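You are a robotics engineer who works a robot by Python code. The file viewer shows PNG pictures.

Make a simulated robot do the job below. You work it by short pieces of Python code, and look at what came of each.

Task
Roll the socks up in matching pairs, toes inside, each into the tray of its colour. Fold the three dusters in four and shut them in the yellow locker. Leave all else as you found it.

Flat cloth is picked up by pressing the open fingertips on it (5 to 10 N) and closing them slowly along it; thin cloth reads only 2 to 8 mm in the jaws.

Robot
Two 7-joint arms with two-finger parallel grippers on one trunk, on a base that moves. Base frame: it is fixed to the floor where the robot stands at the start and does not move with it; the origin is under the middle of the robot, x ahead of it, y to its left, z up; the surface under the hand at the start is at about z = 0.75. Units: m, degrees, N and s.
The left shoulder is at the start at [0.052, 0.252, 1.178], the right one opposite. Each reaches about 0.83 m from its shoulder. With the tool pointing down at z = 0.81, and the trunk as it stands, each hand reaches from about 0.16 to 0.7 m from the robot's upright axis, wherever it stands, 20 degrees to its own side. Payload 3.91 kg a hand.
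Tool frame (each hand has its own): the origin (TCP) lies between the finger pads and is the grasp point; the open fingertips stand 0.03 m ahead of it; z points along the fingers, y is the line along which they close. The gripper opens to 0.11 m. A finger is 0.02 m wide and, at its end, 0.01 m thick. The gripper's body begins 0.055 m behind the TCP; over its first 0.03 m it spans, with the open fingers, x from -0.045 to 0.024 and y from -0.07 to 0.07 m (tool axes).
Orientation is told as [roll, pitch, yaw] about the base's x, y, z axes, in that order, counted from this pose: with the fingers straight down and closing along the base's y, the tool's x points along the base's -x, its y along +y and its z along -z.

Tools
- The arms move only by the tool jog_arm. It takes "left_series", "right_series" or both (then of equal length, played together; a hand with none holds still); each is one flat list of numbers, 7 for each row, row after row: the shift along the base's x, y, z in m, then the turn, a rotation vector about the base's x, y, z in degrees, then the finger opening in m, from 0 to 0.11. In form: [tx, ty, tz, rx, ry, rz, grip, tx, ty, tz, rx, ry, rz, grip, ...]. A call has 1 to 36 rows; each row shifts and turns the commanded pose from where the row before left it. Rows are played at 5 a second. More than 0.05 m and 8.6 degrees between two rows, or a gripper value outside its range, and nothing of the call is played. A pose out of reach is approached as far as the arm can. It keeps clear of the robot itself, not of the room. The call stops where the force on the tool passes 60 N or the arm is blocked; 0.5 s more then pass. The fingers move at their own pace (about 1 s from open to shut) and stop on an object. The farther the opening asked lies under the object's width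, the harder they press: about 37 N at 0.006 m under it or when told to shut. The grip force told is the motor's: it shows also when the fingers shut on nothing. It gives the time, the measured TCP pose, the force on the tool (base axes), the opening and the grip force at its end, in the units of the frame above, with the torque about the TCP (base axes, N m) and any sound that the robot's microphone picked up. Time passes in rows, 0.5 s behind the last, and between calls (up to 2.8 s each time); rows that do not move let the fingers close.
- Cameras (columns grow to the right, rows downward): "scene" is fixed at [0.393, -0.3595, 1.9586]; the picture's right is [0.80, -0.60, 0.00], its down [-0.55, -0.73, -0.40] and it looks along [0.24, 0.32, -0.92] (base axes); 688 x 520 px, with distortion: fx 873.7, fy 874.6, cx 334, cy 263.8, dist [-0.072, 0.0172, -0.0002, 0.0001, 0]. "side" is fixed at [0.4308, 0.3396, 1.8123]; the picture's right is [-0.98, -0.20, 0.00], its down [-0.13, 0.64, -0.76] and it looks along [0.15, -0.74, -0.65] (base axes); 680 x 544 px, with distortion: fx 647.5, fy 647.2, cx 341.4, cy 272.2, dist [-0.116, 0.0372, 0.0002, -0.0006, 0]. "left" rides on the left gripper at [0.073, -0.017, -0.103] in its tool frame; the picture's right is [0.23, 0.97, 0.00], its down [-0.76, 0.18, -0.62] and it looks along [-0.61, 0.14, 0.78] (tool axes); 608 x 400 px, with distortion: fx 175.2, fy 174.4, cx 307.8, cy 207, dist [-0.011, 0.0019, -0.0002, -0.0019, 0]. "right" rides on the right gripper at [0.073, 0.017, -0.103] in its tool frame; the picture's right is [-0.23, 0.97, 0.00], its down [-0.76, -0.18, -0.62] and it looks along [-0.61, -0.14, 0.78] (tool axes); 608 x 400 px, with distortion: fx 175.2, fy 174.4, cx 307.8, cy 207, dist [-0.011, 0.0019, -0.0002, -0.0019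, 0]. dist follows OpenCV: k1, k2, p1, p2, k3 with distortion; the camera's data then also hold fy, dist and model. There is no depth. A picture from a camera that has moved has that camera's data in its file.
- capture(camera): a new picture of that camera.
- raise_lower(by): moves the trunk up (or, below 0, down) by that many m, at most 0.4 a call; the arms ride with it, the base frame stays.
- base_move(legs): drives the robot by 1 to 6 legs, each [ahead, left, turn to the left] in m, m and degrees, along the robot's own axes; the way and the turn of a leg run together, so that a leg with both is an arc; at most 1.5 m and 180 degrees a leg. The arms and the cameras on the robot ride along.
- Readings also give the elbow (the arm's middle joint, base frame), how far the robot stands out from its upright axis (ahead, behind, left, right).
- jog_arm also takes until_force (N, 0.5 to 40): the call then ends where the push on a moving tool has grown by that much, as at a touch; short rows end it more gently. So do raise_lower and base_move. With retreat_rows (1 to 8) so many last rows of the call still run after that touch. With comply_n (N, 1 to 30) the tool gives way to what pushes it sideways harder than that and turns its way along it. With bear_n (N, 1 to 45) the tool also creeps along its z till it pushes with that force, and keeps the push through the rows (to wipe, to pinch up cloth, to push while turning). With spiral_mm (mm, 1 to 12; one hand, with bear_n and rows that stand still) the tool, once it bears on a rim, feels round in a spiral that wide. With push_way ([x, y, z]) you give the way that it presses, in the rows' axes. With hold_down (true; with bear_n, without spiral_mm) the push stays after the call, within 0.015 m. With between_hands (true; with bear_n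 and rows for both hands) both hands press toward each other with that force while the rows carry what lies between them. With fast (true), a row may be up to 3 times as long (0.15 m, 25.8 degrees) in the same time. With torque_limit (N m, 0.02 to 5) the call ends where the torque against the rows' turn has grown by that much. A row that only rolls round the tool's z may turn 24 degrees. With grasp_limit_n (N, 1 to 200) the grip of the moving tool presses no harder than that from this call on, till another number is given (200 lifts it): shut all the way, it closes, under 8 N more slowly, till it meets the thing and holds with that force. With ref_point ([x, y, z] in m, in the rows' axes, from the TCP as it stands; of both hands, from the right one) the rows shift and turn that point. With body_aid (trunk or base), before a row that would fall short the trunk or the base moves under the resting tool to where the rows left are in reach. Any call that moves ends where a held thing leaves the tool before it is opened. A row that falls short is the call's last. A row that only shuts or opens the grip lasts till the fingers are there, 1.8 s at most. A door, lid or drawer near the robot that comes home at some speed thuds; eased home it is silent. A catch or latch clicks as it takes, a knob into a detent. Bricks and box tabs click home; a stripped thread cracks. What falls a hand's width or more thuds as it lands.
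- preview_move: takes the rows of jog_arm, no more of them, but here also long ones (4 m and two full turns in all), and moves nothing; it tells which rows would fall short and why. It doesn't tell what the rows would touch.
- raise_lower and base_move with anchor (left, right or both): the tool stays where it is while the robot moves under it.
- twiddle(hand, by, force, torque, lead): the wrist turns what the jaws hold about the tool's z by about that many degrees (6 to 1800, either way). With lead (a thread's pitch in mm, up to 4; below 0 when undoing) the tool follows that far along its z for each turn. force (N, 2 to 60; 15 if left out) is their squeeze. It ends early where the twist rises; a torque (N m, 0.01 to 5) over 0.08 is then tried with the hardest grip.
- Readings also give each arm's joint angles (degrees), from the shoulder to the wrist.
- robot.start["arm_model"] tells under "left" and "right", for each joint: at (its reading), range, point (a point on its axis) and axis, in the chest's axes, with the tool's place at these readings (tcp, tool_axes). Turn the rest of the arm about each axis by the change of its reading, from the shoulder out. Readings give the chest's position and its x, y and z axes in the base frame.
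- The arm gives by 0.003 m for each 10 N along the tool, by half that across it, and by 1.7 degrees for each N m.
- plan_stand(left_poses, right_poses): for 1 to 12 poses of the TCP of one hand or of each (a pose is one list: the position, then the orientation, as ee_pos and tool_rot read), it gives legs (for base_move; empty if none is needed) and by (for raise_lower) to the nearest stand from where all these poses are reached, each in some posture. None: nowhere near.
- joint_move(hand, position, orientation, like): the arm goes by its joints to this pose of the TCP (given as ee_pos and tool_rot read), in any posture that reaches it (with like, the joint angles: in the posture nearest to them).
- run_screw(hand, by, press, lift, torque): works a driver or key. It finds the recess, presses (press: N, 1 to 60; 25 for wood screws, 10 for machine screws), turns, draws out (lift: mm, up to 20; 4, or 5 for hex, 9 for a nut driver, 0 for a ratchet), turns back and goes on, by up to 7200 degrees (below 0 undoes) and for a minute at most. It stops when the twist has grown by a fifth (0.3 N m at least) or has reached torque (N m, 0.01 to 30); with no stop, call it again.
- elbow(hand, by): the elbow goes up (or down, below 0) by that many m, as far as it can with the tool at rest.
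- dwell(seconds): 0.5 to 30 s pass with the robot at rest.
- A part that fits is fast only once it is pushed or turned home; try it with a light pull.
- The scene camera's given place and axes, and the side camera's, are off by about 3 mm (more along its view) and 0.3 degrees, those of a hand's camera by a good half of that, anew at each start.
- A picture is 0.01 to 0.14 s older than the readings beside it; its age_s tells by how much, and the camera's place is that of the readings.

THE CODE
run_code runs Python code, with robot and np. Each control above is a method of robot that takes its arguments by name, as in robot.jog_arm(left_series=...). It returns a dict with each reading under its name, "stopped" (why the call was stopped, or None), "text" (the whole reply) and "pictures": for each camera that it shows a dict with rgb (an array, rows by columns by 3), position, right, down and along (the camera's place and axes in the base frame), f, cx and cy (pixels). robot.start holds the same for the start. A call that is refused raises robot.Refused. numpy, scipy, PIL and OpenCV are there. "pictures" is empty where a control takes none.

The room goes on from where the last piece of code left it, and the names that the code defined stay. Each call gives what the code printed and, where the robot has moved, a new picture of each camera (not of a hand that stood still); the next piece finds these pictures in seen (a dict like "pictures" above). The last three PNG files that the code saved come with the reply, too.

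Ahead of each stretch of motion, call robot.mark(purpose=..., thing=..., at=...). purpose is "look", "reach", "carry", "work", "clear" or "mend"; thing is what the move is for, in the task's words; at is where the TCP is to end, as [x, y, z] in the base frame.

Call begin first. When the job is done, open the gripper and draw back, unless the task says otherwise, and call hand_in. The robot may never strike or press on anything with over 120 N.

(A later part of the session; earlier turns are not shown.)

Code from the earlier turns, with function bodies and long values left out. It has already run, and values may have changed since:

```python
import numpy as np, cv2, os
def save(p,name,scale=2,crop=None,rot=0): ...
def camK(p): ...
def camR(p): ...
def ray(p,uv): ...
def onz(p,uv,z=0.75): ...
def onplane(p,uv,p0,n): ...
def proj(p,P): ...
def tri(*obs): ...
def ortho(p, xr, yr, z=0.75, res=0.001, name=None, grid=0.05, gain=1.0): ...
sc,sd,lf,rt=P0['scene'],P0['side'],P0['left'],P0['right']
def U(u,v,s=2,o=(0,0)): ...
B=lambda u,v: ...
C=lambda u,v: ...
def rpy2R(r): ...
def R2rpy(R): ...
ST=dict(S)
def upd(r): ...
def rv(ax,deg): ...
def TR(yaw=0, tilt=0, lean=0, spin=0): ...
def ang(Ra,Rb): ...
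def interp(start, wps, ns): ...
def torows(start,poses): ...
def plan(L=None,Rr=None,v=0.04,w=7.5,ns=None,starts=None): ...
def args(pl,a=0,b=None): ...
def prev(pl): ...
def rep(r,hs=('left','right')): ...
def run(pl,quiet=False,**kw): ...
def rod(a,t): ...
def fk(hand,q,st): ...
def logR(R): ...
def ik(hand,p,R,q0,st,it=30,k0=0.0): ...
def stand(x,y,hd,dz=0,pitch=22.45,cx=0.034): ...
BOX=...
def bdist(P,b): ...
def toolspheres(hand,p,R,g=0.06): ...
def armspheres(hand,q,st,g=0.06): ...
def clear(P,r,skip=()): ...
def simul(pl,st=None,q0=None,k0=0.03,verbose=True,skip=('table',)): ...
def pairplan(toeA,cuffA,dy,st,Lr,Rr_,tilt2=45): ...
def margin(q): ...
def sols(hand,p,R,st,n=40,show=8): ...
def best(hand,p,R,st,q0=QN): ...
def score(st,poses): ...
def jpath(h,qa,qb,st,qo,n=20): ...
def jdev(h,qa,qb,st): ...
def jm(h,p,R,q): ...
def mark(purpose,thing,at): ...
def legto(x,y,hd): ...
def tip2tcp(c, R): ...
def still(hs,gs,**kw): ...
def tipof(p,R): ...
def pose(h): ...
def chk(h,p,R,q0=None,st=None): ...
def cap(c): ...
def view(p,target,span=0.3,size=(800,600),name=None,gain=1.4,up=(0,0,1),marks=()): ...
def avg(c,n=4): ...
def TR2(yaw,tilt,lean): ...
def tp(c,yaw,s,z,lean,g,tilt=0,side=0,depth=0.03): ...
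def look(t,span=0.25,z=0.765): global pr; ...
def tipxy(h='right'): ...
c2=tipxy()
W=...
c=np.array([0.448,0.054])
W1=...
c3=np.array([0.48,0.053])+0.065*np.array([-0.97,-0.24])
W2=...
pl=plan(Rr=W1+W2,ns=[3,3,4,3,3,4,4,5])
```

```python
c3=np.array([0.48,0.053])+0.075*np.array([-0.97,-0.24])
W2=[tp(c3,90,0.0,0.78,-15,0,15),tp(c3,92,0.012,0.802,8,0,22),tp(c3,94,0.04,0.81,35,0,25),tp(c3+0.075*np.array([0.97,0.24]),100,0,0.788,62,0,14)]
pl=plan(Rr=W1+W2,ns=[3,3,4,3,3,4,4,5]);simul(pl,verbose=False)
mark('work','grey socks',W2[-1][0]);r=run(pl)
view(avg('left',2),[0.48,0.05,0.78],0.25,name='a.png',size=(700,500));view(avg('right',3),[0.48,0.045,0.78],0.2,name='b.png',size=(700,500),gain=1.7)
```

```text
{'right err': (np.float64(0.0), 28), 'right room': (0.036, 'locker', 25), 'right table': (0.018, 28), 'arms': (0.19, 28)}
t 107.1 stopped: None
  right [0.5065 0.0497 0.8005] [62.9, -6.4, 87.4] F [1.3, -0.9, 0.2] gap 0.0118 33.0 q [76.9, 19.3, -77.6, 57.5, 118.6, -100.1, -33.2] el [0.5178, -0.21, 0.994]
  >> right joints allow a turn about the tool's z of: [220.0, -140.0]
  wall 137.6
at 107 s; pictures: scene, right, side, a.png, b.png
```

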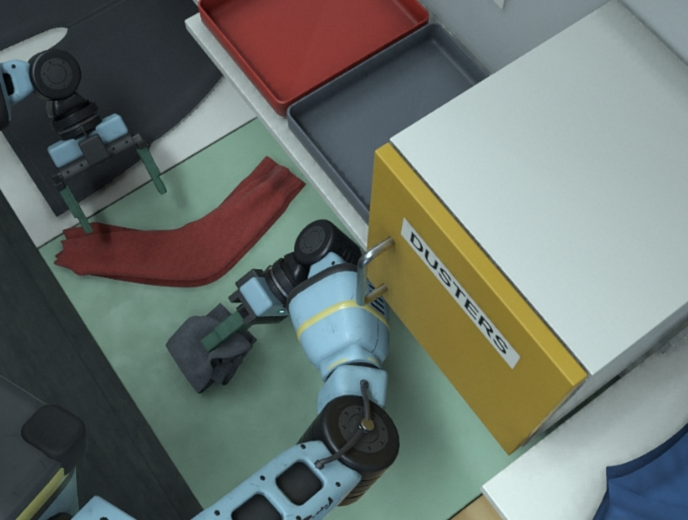

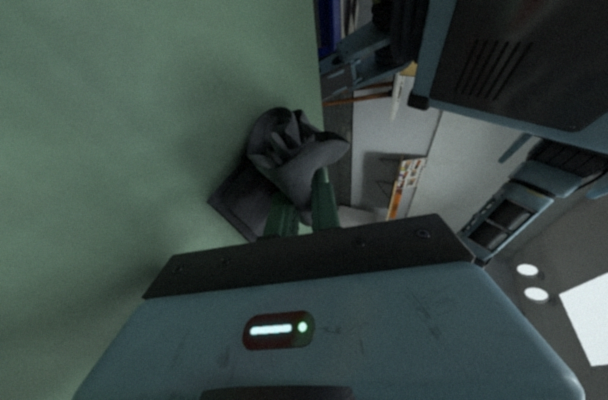

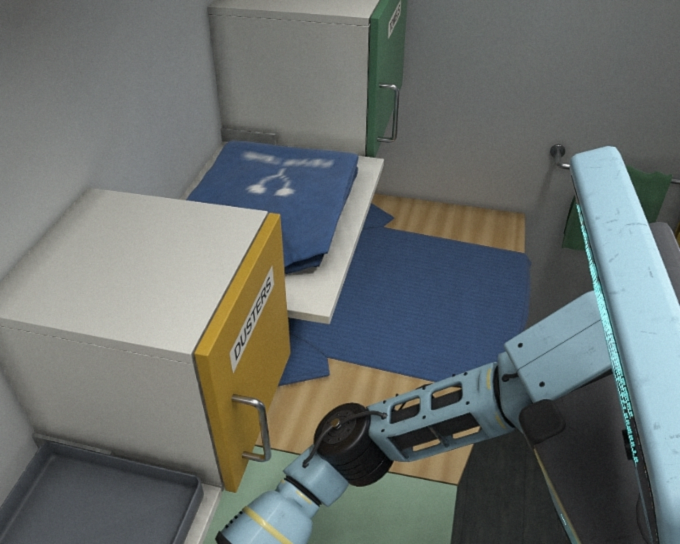

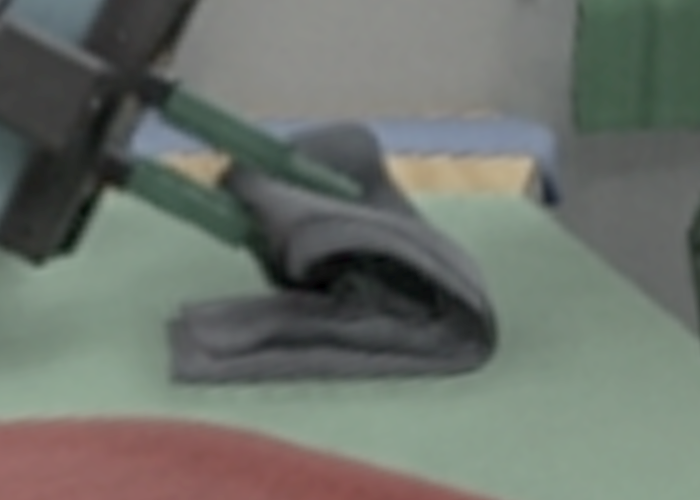

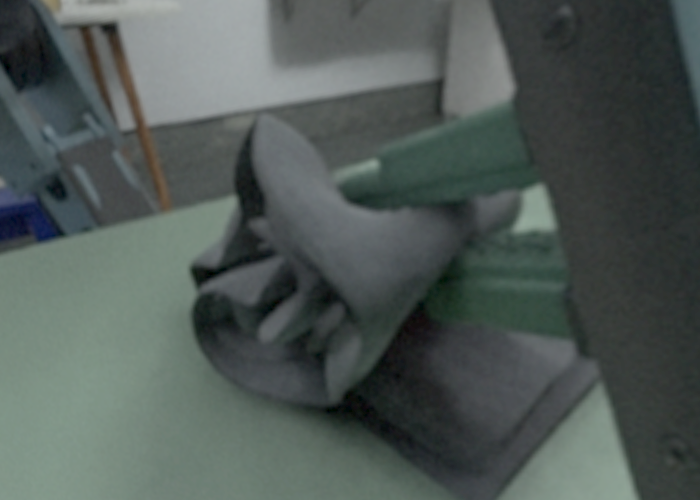

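```python
c2=tipxy();print(c2)
W=[tp(c2,100,0.004,0.783,60,0,14),tp(c2,100,0.004,0.785,60,0.03,14),tp(c2,94,0.03,0.80,58,0.04,22),tp(c2,84,0.01,0.82,42,0.055,33,side=-0.015),tp(c2,88,-0.01,0.825,20,0.07,30,side=-0.018),tp(c2,100,-0.02,0.825,-4,0.08,22,side=-0.015)]
pl=plan(Rr=W,ns=[1,3,2,3,3,4]);simul(pl)
mark('work','grey socks',W[-1][0]);r=run(pl)
look([0.48,0.05,0.77],z=0.77)
```

```text
[0.47989021 0.05243329]
0 right [ 77.  19. -77.  58. 117. -99. -34.] el [ 0.52 -0.21  1.  ]
3 right [  77.   20.  -76.   58.  116. -100.  -33.] el [ 0.52 -0.21  0.99]
5 right [ 74.  27. -70.  66. 118. -91. -29.] el [ 0.52 -0.26  0.99]
8 right [ 63.  47. -64. 103. 105. -61. -13.] el [ 0.49 -0.38  1.  ]
11 right [ 67.  49. -69. 119.  78. -61.   0.] el [ 0.49 -0.38  1.01]
15 right [ 72.  44. -76. 129.  53. -74.   3.] el [ 0.51 -0.35  1.01]
{'right err': (np.float64(0.0), 15), 'right room': (0.033, 'locker', 7), 'right table': (0.016, 0), 'arms': (0.19, 0)}
t 111.1 stopped: None
  right [0.4632 0.0238 0.8537] [-4.7, -22.2, 101.6] F [1.0, 0.1, 0.6] gap 0.0804 0.1 q [78.4, 44.9, -83.4, 129.3, 53.6, -69.5, 6.4] el [0.5221, -0.352, 1.0371]
  >> right joints allow a turn about the tool's z of: [220.0, -220.0]
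  wall 66.4
at 111 s; pictures: scene, right, side, a.png, o2.png
```

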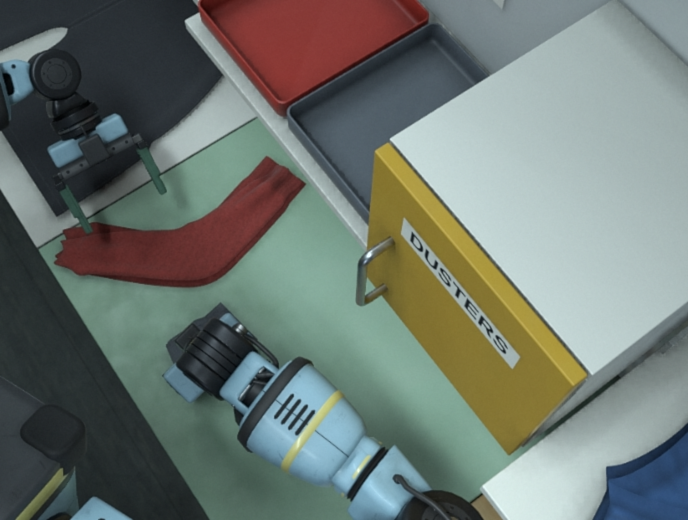

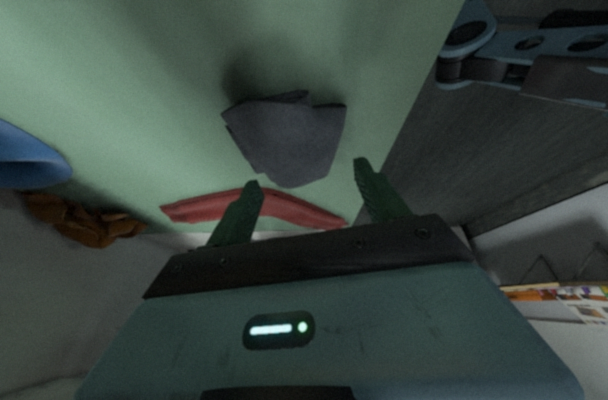

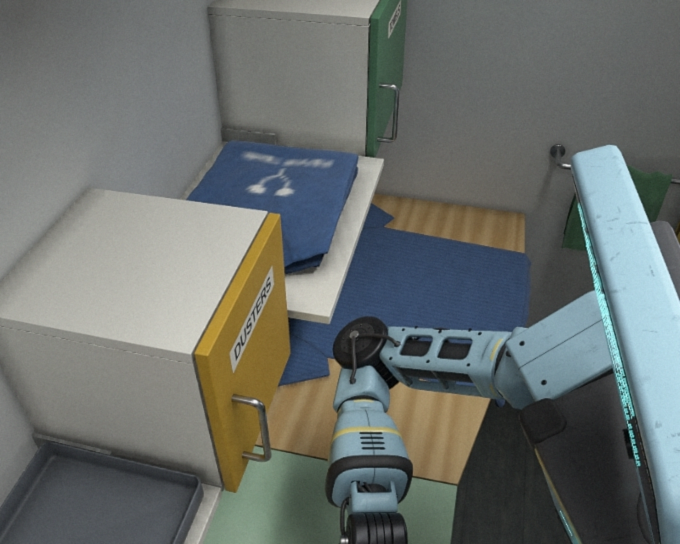

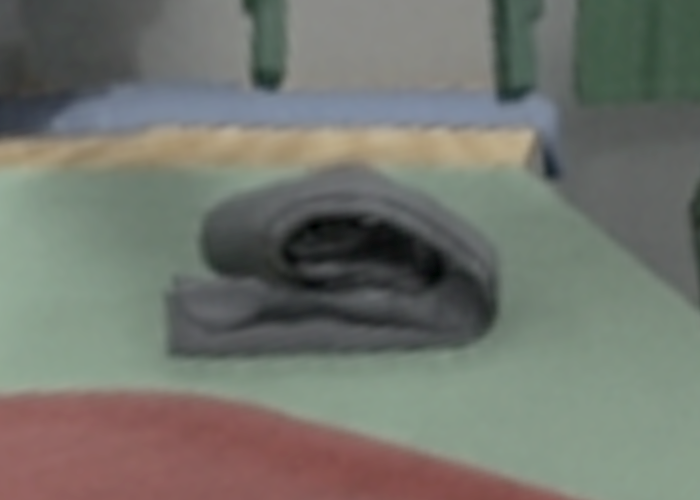

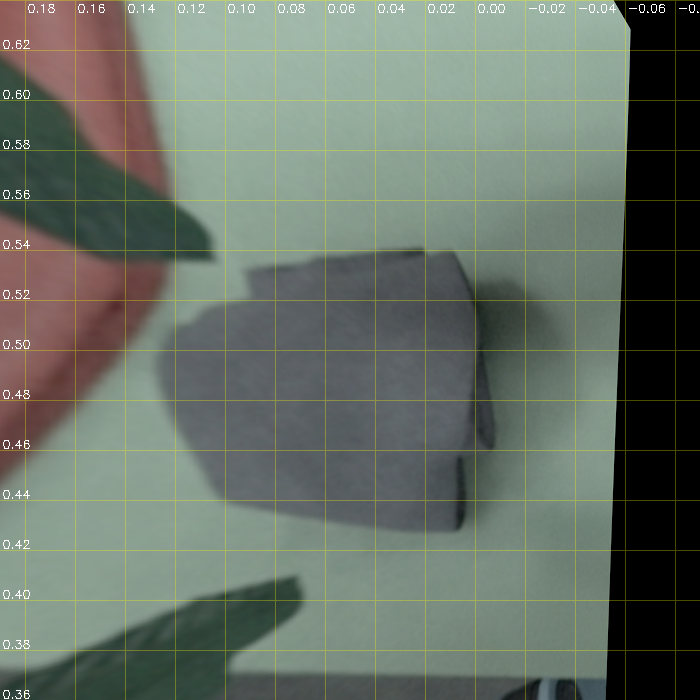

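```python
c=np.array([0.492,0.056])
W1=[tp(c,97,-0.002,0.805,-8,0.082,15),tp(c,97,0.0,0.771,-8,0.082,15),tp(c,97,0.002,0.769,-8,0.02,15),tp(c,97,0.002,0.769,-8,0.0,15)]
c3=c+0.08*np.array([-0.99,-0.14])
W2=[tp(c,97,-0.03,0.805,-8,0,15),tp(c3,96,0.0,0.812,10,0,22),tp(c3,96,0.015,0.808,36,0,24),tp(c3,98,0.04,0.79,63,0,14)]
pl=plan(Rr=W1+W2,ns=[2,3,4,3,3,4,4,4]);simul(pl)
mark('work','grey socks',W2[-1][0]);r=run(pl)
view(avg('left',2),[0.46,0.05,0.78],0.25,name='a.png',size=(700,500));view(avg('right',3),[0.46,0.045,0.78],0.2,name='b.png',size=(700,500),gain=1.7)
```

```text
1 right [ 79.  37. -85. 121.  50. -77.   9.] el [ 0.53 -0.31  1.03]
4 right [ 75.  36. -85. 117.  46. -74.   7.] el [ 0.52 -0.31  1.01]
8 right [ 74.  36. -83. 117.  45. -75.   6.] el [ 0.52 -0.31  1.  ]
11 right [ 73.  36. -82. 117.  45. -76.   5.] el [ 0.51 -0.31  1.  ]
14 right [ 73.  36. -81. 125.  45. -83.  11.] el [ 0.52 -0.31  1.  ]
18 right [ 68.  40. -75. 126.  62. -74.   8.] el [ 0.5  -0.34  0.99]
22 right [ 67.  39. -69. 106.  94. -73. -10.] el [ 0.5  -0.33  0.99]
26 right [ 71.  22. -70.  67. 115. -99. -26.] el [ 0.5  -0.23  0.97]
{'right err': (np.float64(0.0), 26), 'right room': (0.027, 'rshelf', 0), 'right table': (0.018, 26), 'arms': (0.193, 26)}
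t 119.0 stopped: None
  right [0.4782 0.047  0.8034] [63.9, -6.4, 85.6] F [1.8, -0.6, 0.1] gap 0.0112 33.1 q [73.8, 23.0, -76.1, 67.2, 118.9, -96.0, -27.7] el [0.5129, -0.2359, 0.9839]
  >> right joints allow a turn about the tool's z of: [220.0, -150.0]
  wall 150.1
at 119 s; pictures: scene, right, side, a.png, b.png
```

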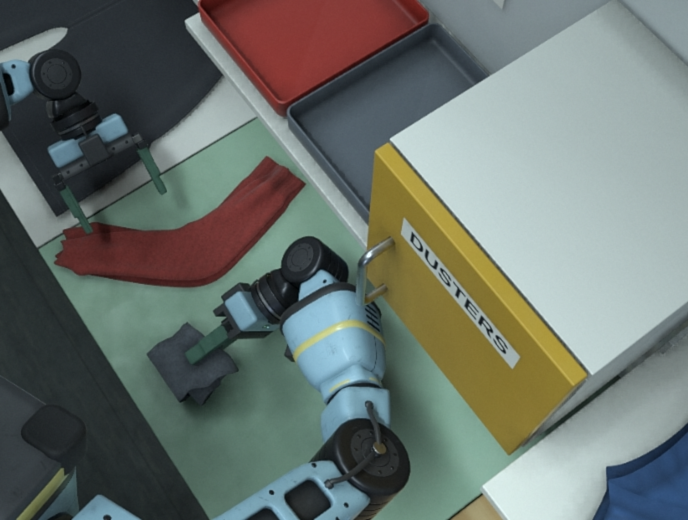

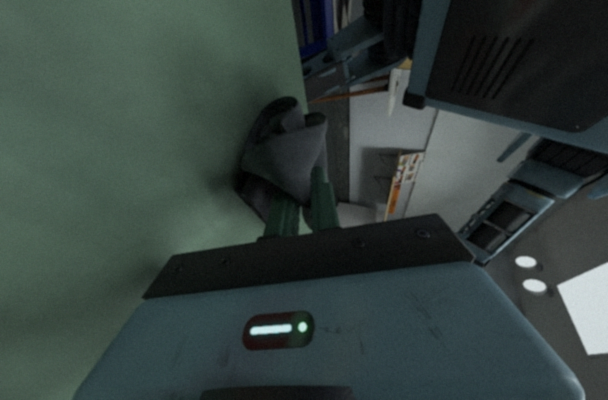

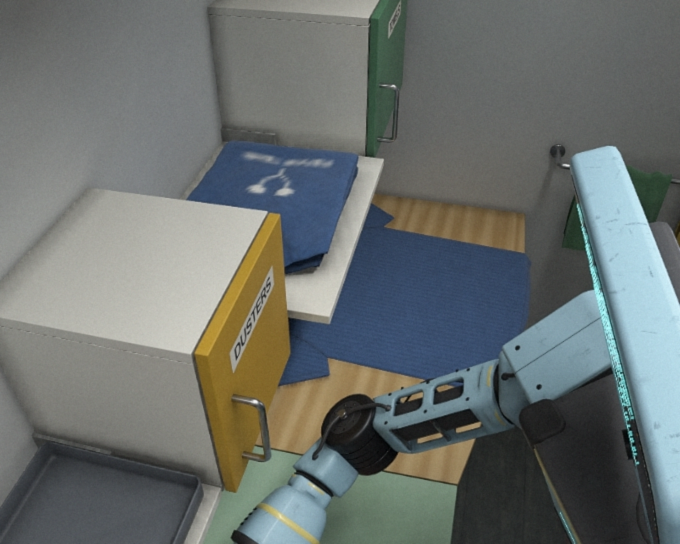

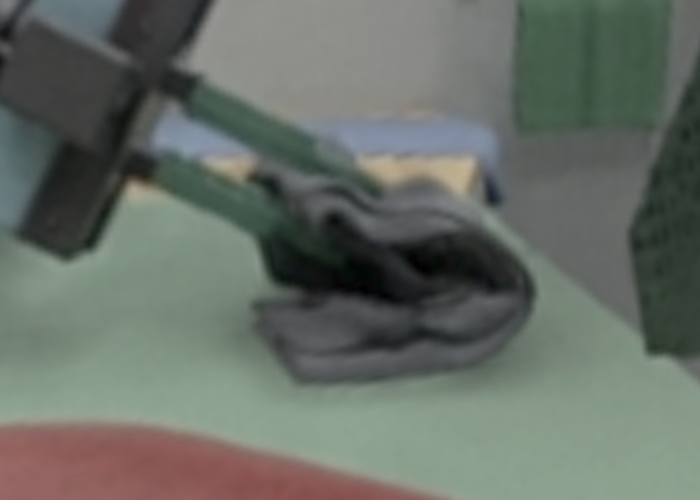

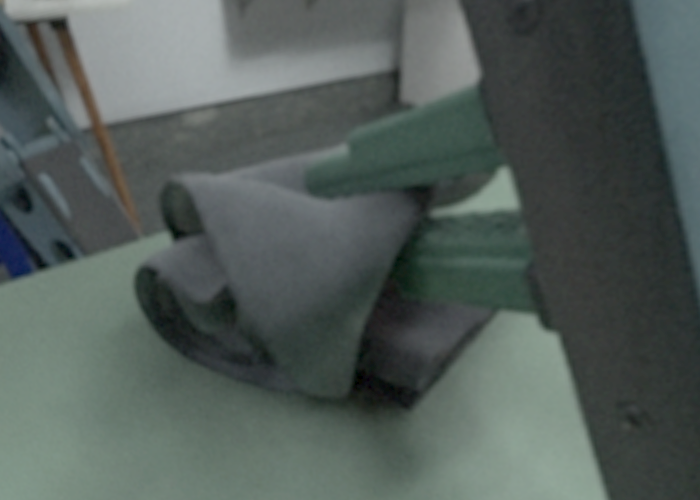

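```python
c2=tipxy();print(c2)
W=[tp(c2,98,-0.014,0.797,63,0,14),tp(c2,98,-0.028,0.785,61,0,14),tp(c2,98,-0.028,0.786,61,0.03,14),tp(c2,94,0.0,0.80,58,0.04,20),tp(c2,86,-0.015,0.825,42,0.055,28,side=-0.015),tp(c2,90,-0.025,0.83,20,0.07,26,side=-0.018),tp(c2,98,-0.03,0.83,-2,0.08,20,side=-0.015)]
pl=plan(Rr=W,ns=[2,2,3,2,3,3,3]);simul(pl)
mark('work','grey socks',W[-1][0]);r=run(pl)
look([0.45,0.05,0.77],z=0.77)
```

```text
[0.45145144 0.05053372]
1 right [ 73.  25. -75.  73. 118. -94. -24.] el [ 0.51 -0.25  0.98]
3 right [ 71.  26. -75.  76. 115. -92. -23.] el [ 0.51 -0.26  0.98]
6 right [ 70.  26. -74.  77. 115. -92. -23.] el [ 0.5  -0.26  0.97]
8 right [ 69.  31. -69.  81. 115. -86. -21.] el [ 0.5  -0.29  0.98]
11 right [ 63.  46. -65. 111.  99. -64.  -5.] el [ 0.49 -0.37  0.99]
14 right [ 67.  47. -70. 125.  74. -67.   7.] el [ 0.5  -0.37  1.01]
17 right [ 71.  41. -78. 134.  51. -80.  12.] el [ 0.51 -0.34  1.  ]
{'right err': (np.float64(0.0), 17), 'right room': (0.05, 'locker', 10), 'right table': (0.016, 3), 'arms': (0.194, 0)}
t 128.2 stopped: None
  right [0.4249 0.0209 0.8572] [-2.1, -19.8, 98.6] F [1.2, 0.3, 0.6] gap 0.0801 0.1 q [78.8, 42.1, -85.8, 133.8, 52.1, -74.9, 15.6] el [0.5251, -0.337, 1.032]
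  >> right joints allow a turn about the tool's z of: [200.0, -240.0]
  wall 111.8
at 128 s; pictures: scene, right, side, a.png, o2.png
```

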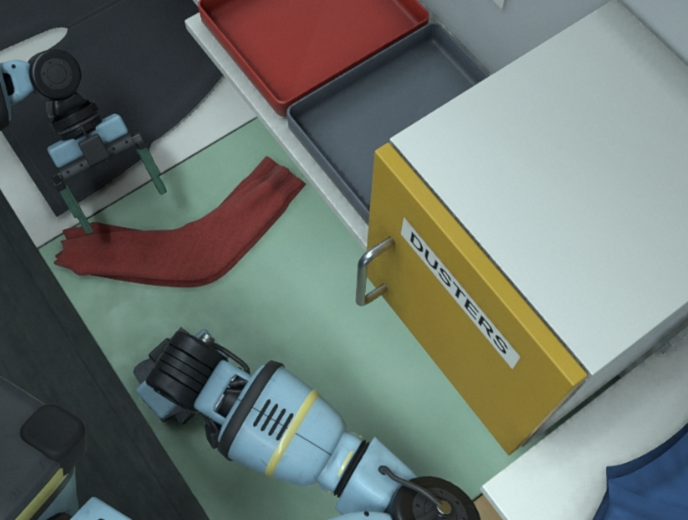

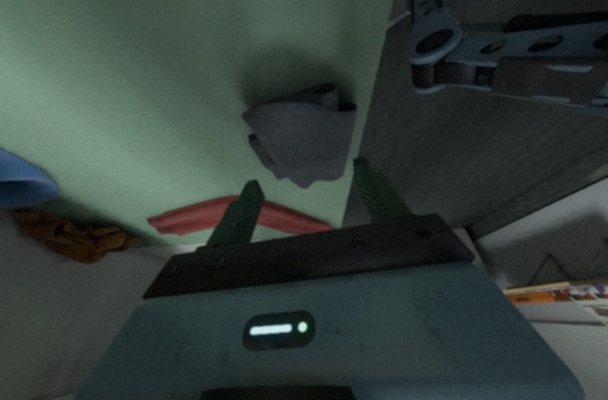

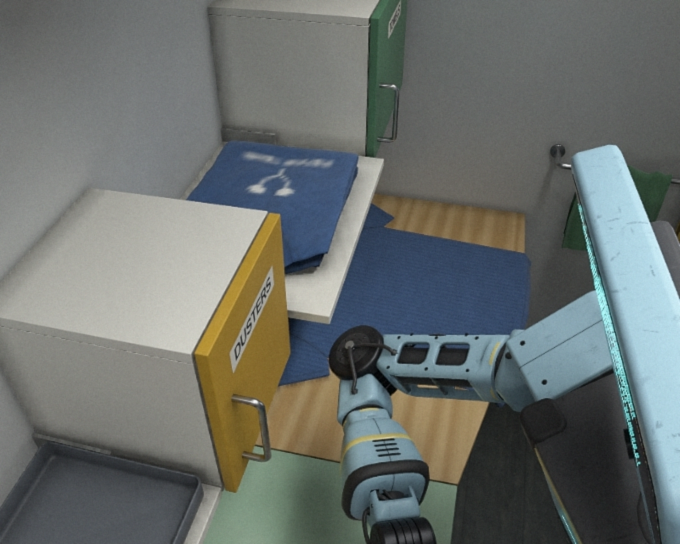

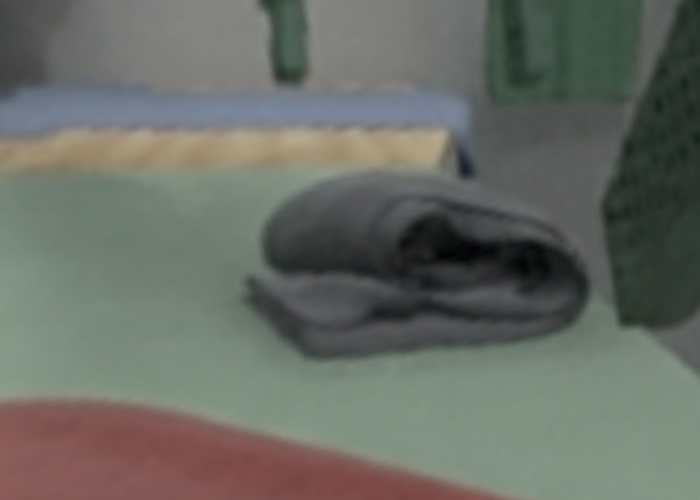

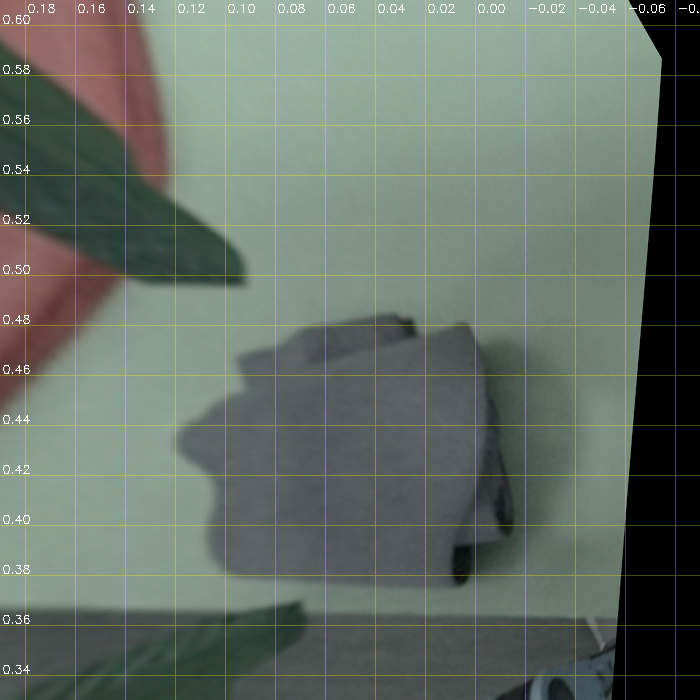

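```python
for z in(1.0,1.05,1.12): print(z,onz(lf,U(1340,674,2.5),z).round(3),onz(lf,U(1080,619,2.5),z).round(3))
ortho(seen['scene'],(0.33,0.8),(0.1,0.42),z=0.757,name='o1.png',res=0.0005,grid=0.02,gain=1.2)
mark('reach','red socks',[0.425,0.16,0.857])
r=upd(robot.base_move(legs=[legto(0.09,0.115,23.4)]));rep(r);print(ST['robot x, y, heading'])
```

```text
1.0 [0.788 1.198 1.   ] [0.762 0.643 1.   ]
1.05 [0.737 1.064 1.05 ] [0.714 0.574 1.05 ]
1.12 [0.665 0.876 1.12 ] [0.647 0.478 1.12 ]
t 130.3 stopped: None
  left [0.4991 0.4542 0.8402] [0.2, -48.0, -94.8] F [-0.6, 1.6, -1.3] gap 0.11 0.0 q [86.7, 34.6, -83.0, 67.8, 122.9, -75.5, -97.5] el [0.2157, 0.6212, 1.0561]
  right [0.4241 0.1652 0.8579] [-2.0, -19.9, 98.6] F [0.4, 0.5, 0.9] gap 0.0801 0.1 q [78.7, 42.2, -85.7, 133.9, 52.1, -74.9, 15.7] el [0.5249, -0.193, 1.0319]
[0.0924, 0.1122, 23.7]
at 130 s; pictures: scene, right, left, side, o1.png
```

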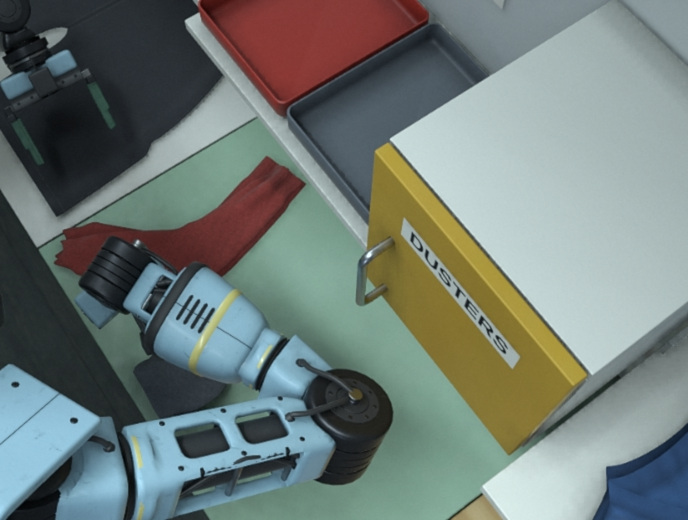

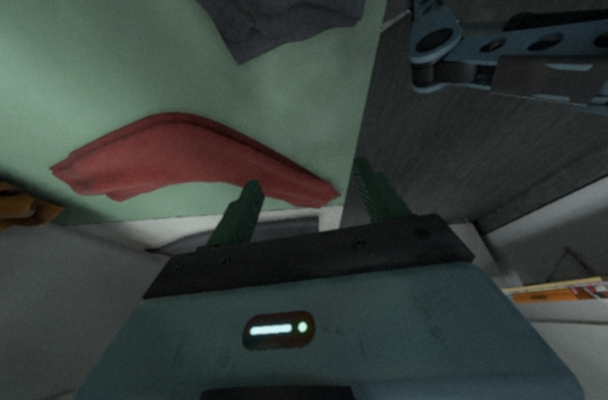

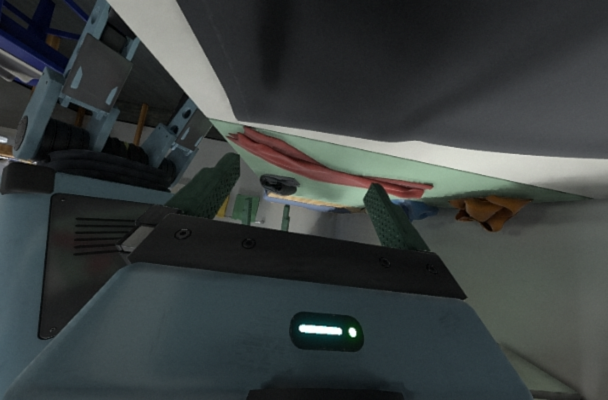

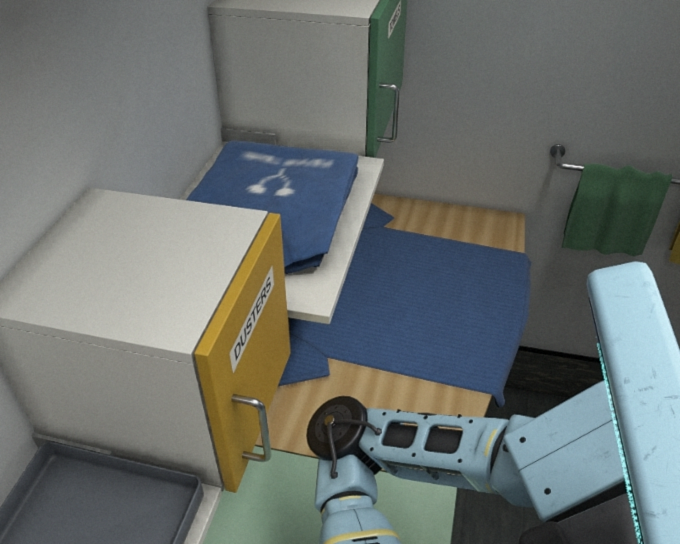

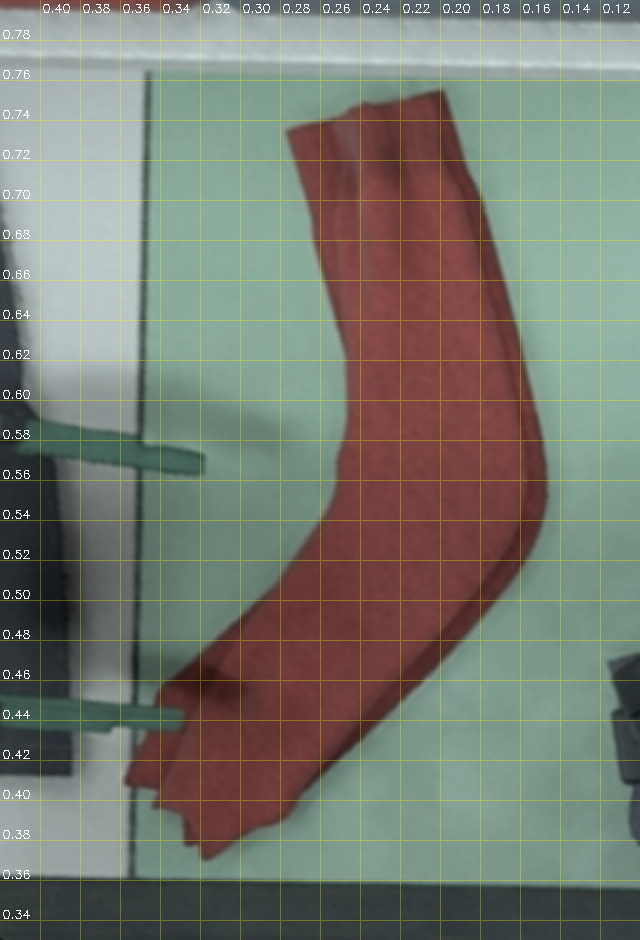

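```python
BOX['lshelf']=([0.68,0.36,1.0],[1,1.1,1.15])
c=np.array([0.395,0.324])+0.017*np.array([0.707,-0.707])
W=[tp(c,62,0.03,0.82,0,0.045,8,side=-0.04),tp(c,45,0,0.785,0,0.031),tp(c,45,0,0.759,0,0.031)]
pl=plan(Rr=W,ns=[5,3,2]);simul(pl)
if 'every row' in prev(pl)['text']:
    mark('reach','red socks',W[-1][0]);r=run(pl)
    look([0.42,0.3,0.76],z=0.757)
```

```text
4 right [ 79.  16. -83. 115.  52. -95.  54.] el [ 0.52 -0.05  1.  ]
7 right [ 78.   5. -84.  96.  56. -96.  66.] el [0.49 0.02 0.99]
9 right [ 77.   5. -86.  93.  55. -92.  65.] el [0.49 0.01 0.99]
{'right err': (np.float64(0.0), 9), 'right room': (0.045, 'handle', 1), 'right table': (0.094, 9), 'arms': (0.074, 9)}
rows 10 [5, 3, 2] | every row is in reach
t 132.8 stopped: None
  right [0.407  0.3117 0.7886] [0.0, -0.1, 45.1] F [0.6, 0.1, 0.2] gap 0.0311 0.0 q [72.9, 4.3, -82.0, 93.1, 50.6, -95.4, 62.3] el [0.477, 0.011, 0.969]
  >> right joints allow a turn about the tool's z of: [140.0, -250.0]
  wall 5.1
at 133 s; pictures: scene, right, side, a.png, o2.png
```

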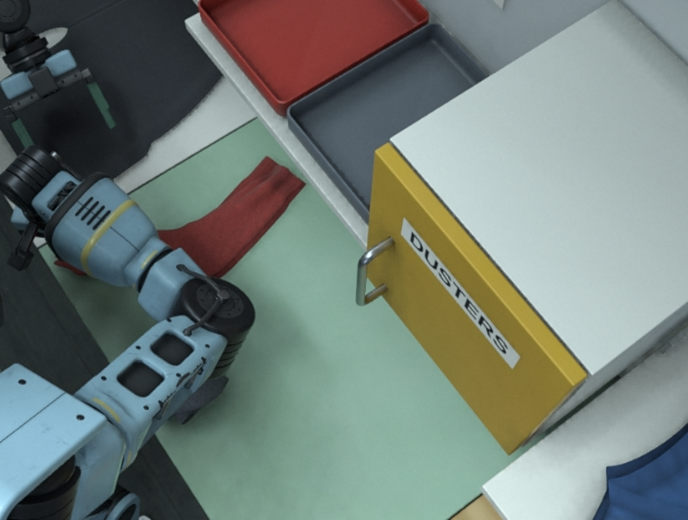

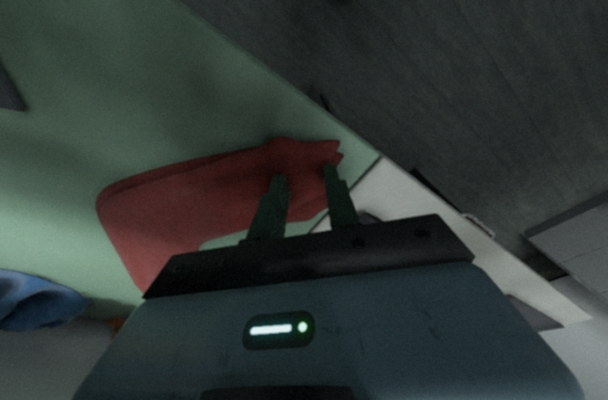

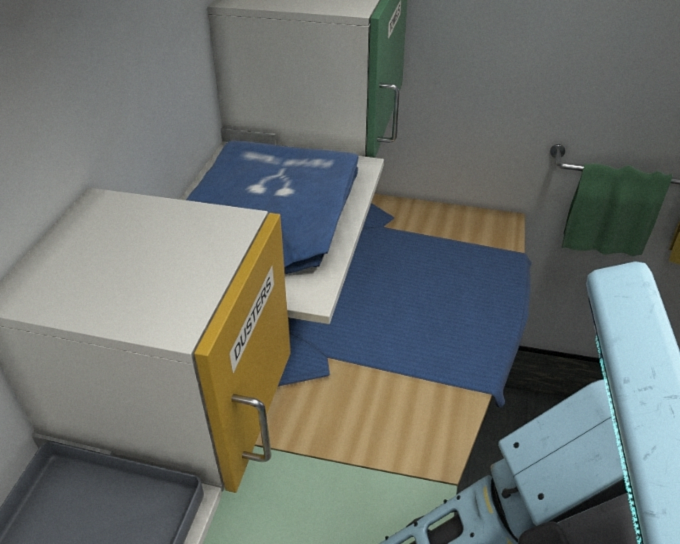

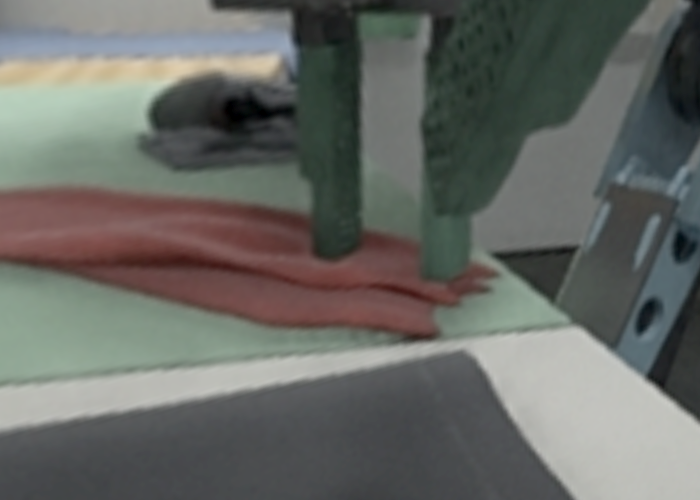

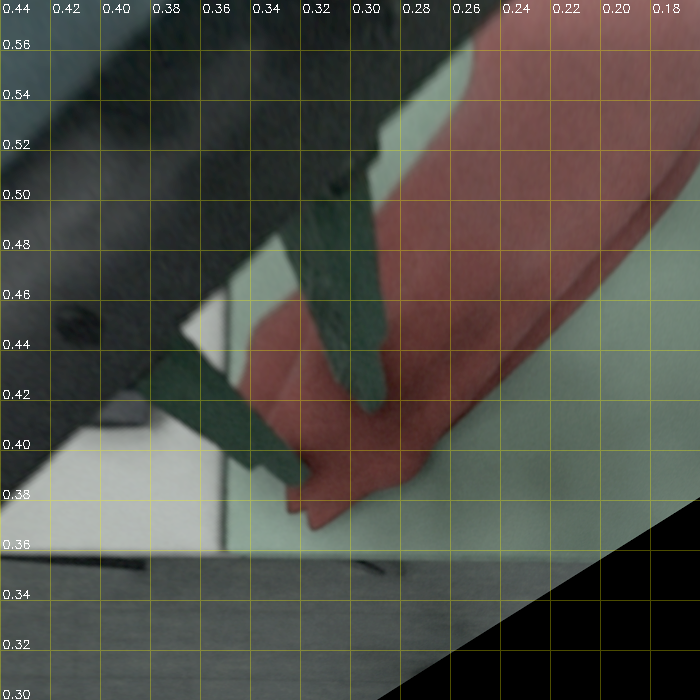

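```python
mark('reach','red socks',[c[0],c[1],0.784])
r=still(('right',),[0.031]*4+[0.024,0.017,0.010,0.003,0,0],bear_n=7)
view(avg('left',2),[0.42,0.3,0.765],0.2,name='a.png',size=(700,500));view(avg('right',3),[0.41,0.31,0.76],0.16,name='b.png',size=(700,500),gain=1.7)
```

```text
t 135.7 stopped: None
  right [0.407  0.3129 0.785 ] [-0.2, -0.1, 45.2] F [0.8, -1.2, 7.3] gap 0.0031 36.5 q [72.7, 4.0, -82.2, 92.3, 50.2, -95.1, 61.9] el [0.4751, 0.0122, 0.9682]
  >> right joints allow a turn about the tool's z of: [140.0, -250.0]
at 136 s; pictures: scene, right, side, a.png, b.png
```

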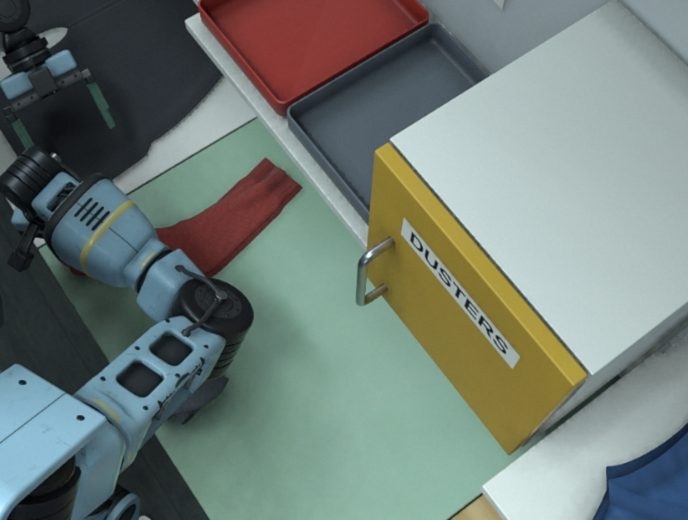

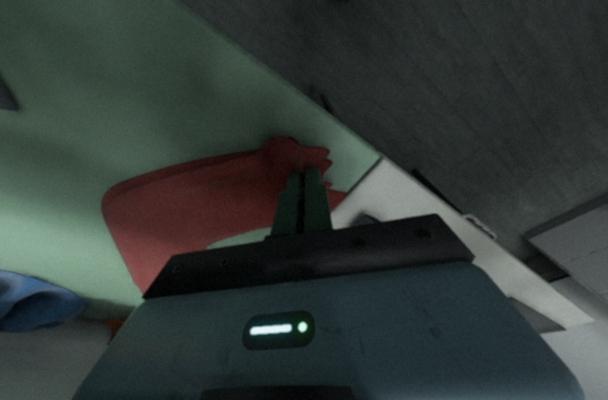

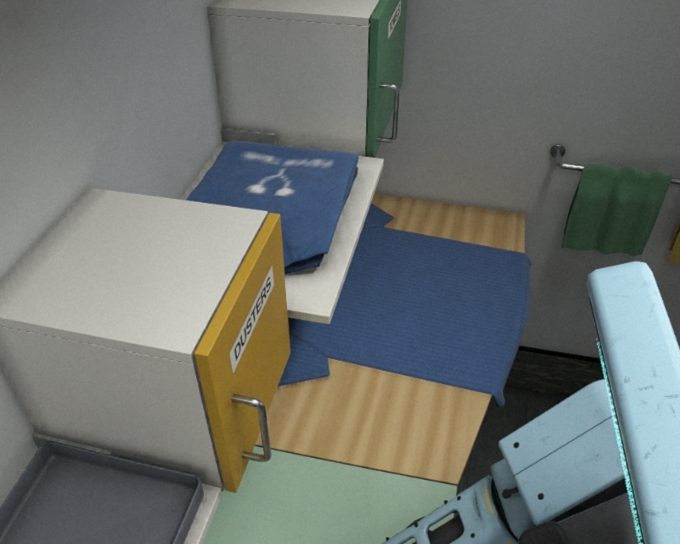

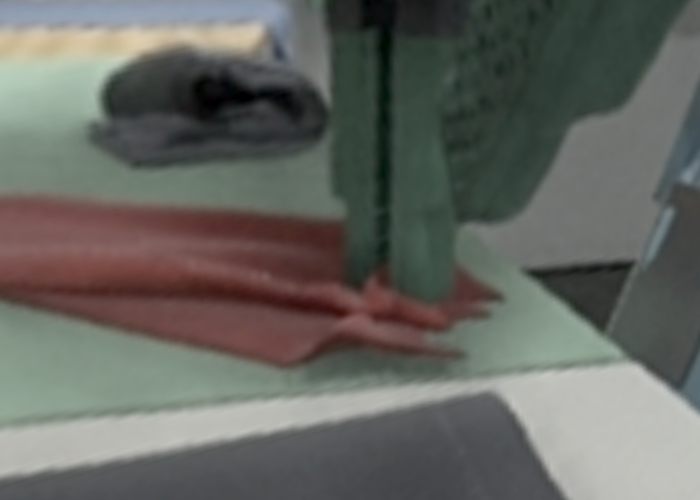

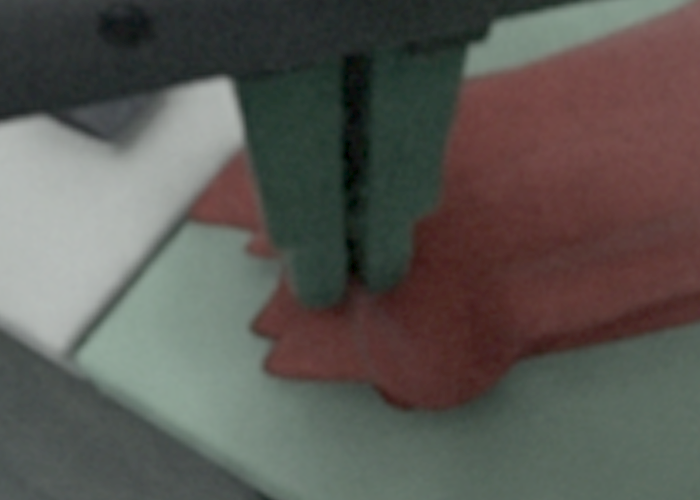

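```python
W=[tp(c,45,0.008,0.782,14,0)]
pl=plan(Rr=W,ns=[3]);mark('work','red socks',W[-1][0]);r=run(pl)
view(avg('left',2),[0.42,0.3,0.77],0.2,name='a.png',size=(700,500));view(avg('right',3),[0.41,0.31,0.77],0.16,name='b.png',size=(700,500),gain=1.7)
```

```text
t 136.9 stopped: None
  right [0.4182 0.2998 0.8115] [14.4, 0.0, 44.7] F [0.7, 0.0, 0.4] gap 0.0031 37.1 q [70.0, 12.7, -73.9, 100.0, 57.5, -88.1, 56.8] el [0.4869, -0.0388, 0.9612]
  >> right joints allow a turn about the tool's z of: [150.0, -240.0]
  wall 10.8
at 137 s; pictures: scene, right, side, a.png, b.png
```

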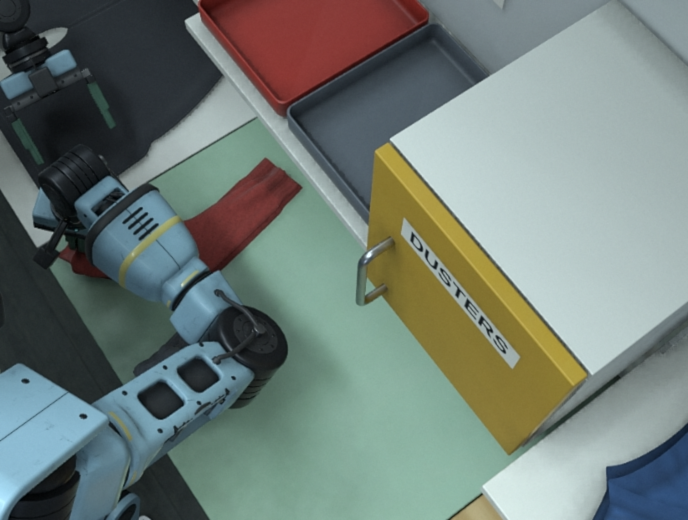

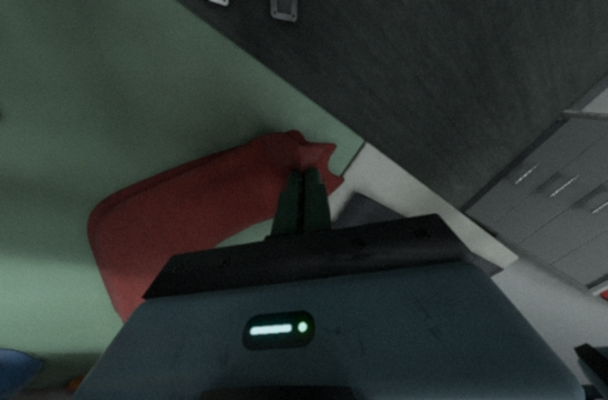

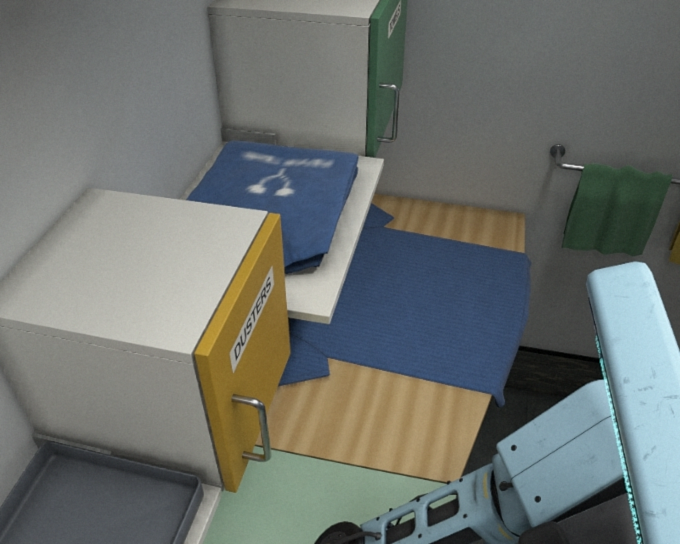

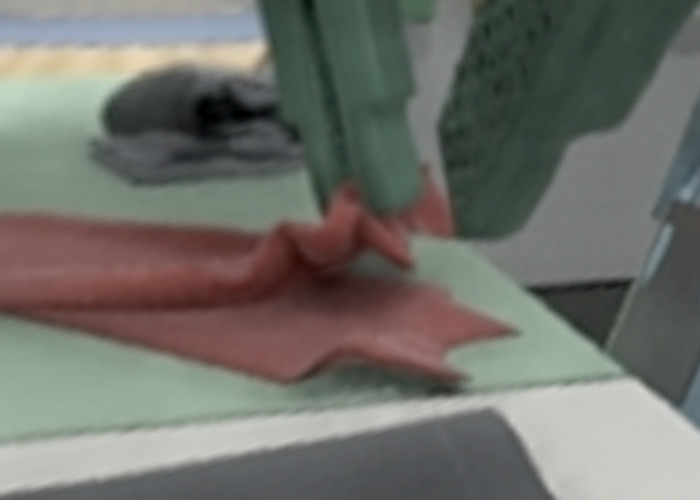

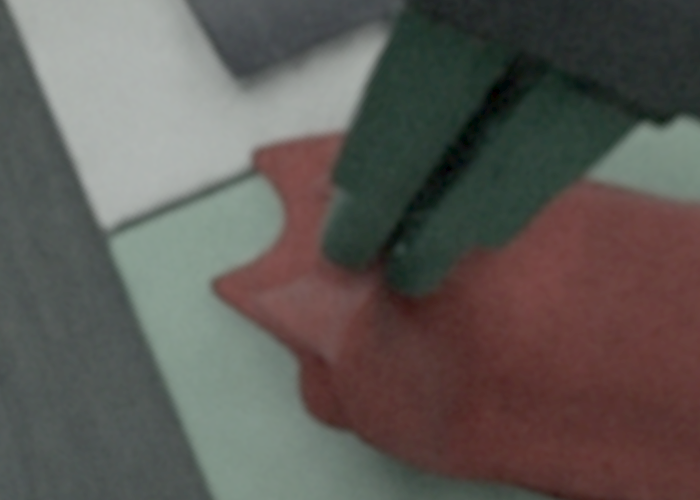

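```python
W=[tp(c,45,-0.004,0.760,0,0,side=0.004),tp(c,45,0.002,0.760,0,0.046,side=0.004)]
pl=plan(Rr=W,ns=[3,4]);mark('mend','red socks',W[-1][0]);r=run(pl)
look([0.42,0.3,0.76],z=0.757)
```

```text
t 139.0 stopped: None
  right [0.4108 0.3131 0.7892] [-0.2, 0.1, 45.0] F [0.2, 0.3, 0.1] gap 0.0459 0.0 q [72.7, 4.0, -81.2, 92.2, 50.4, -95.9, 61.5] el [0.4761, 0.0122, 0.9679]
  >> right joints allow a turn about the tool's z of: [140.0, -240.0]
  wall 20.6
at 139 s; pictures: scene, right, side, a.png, o2.png
```

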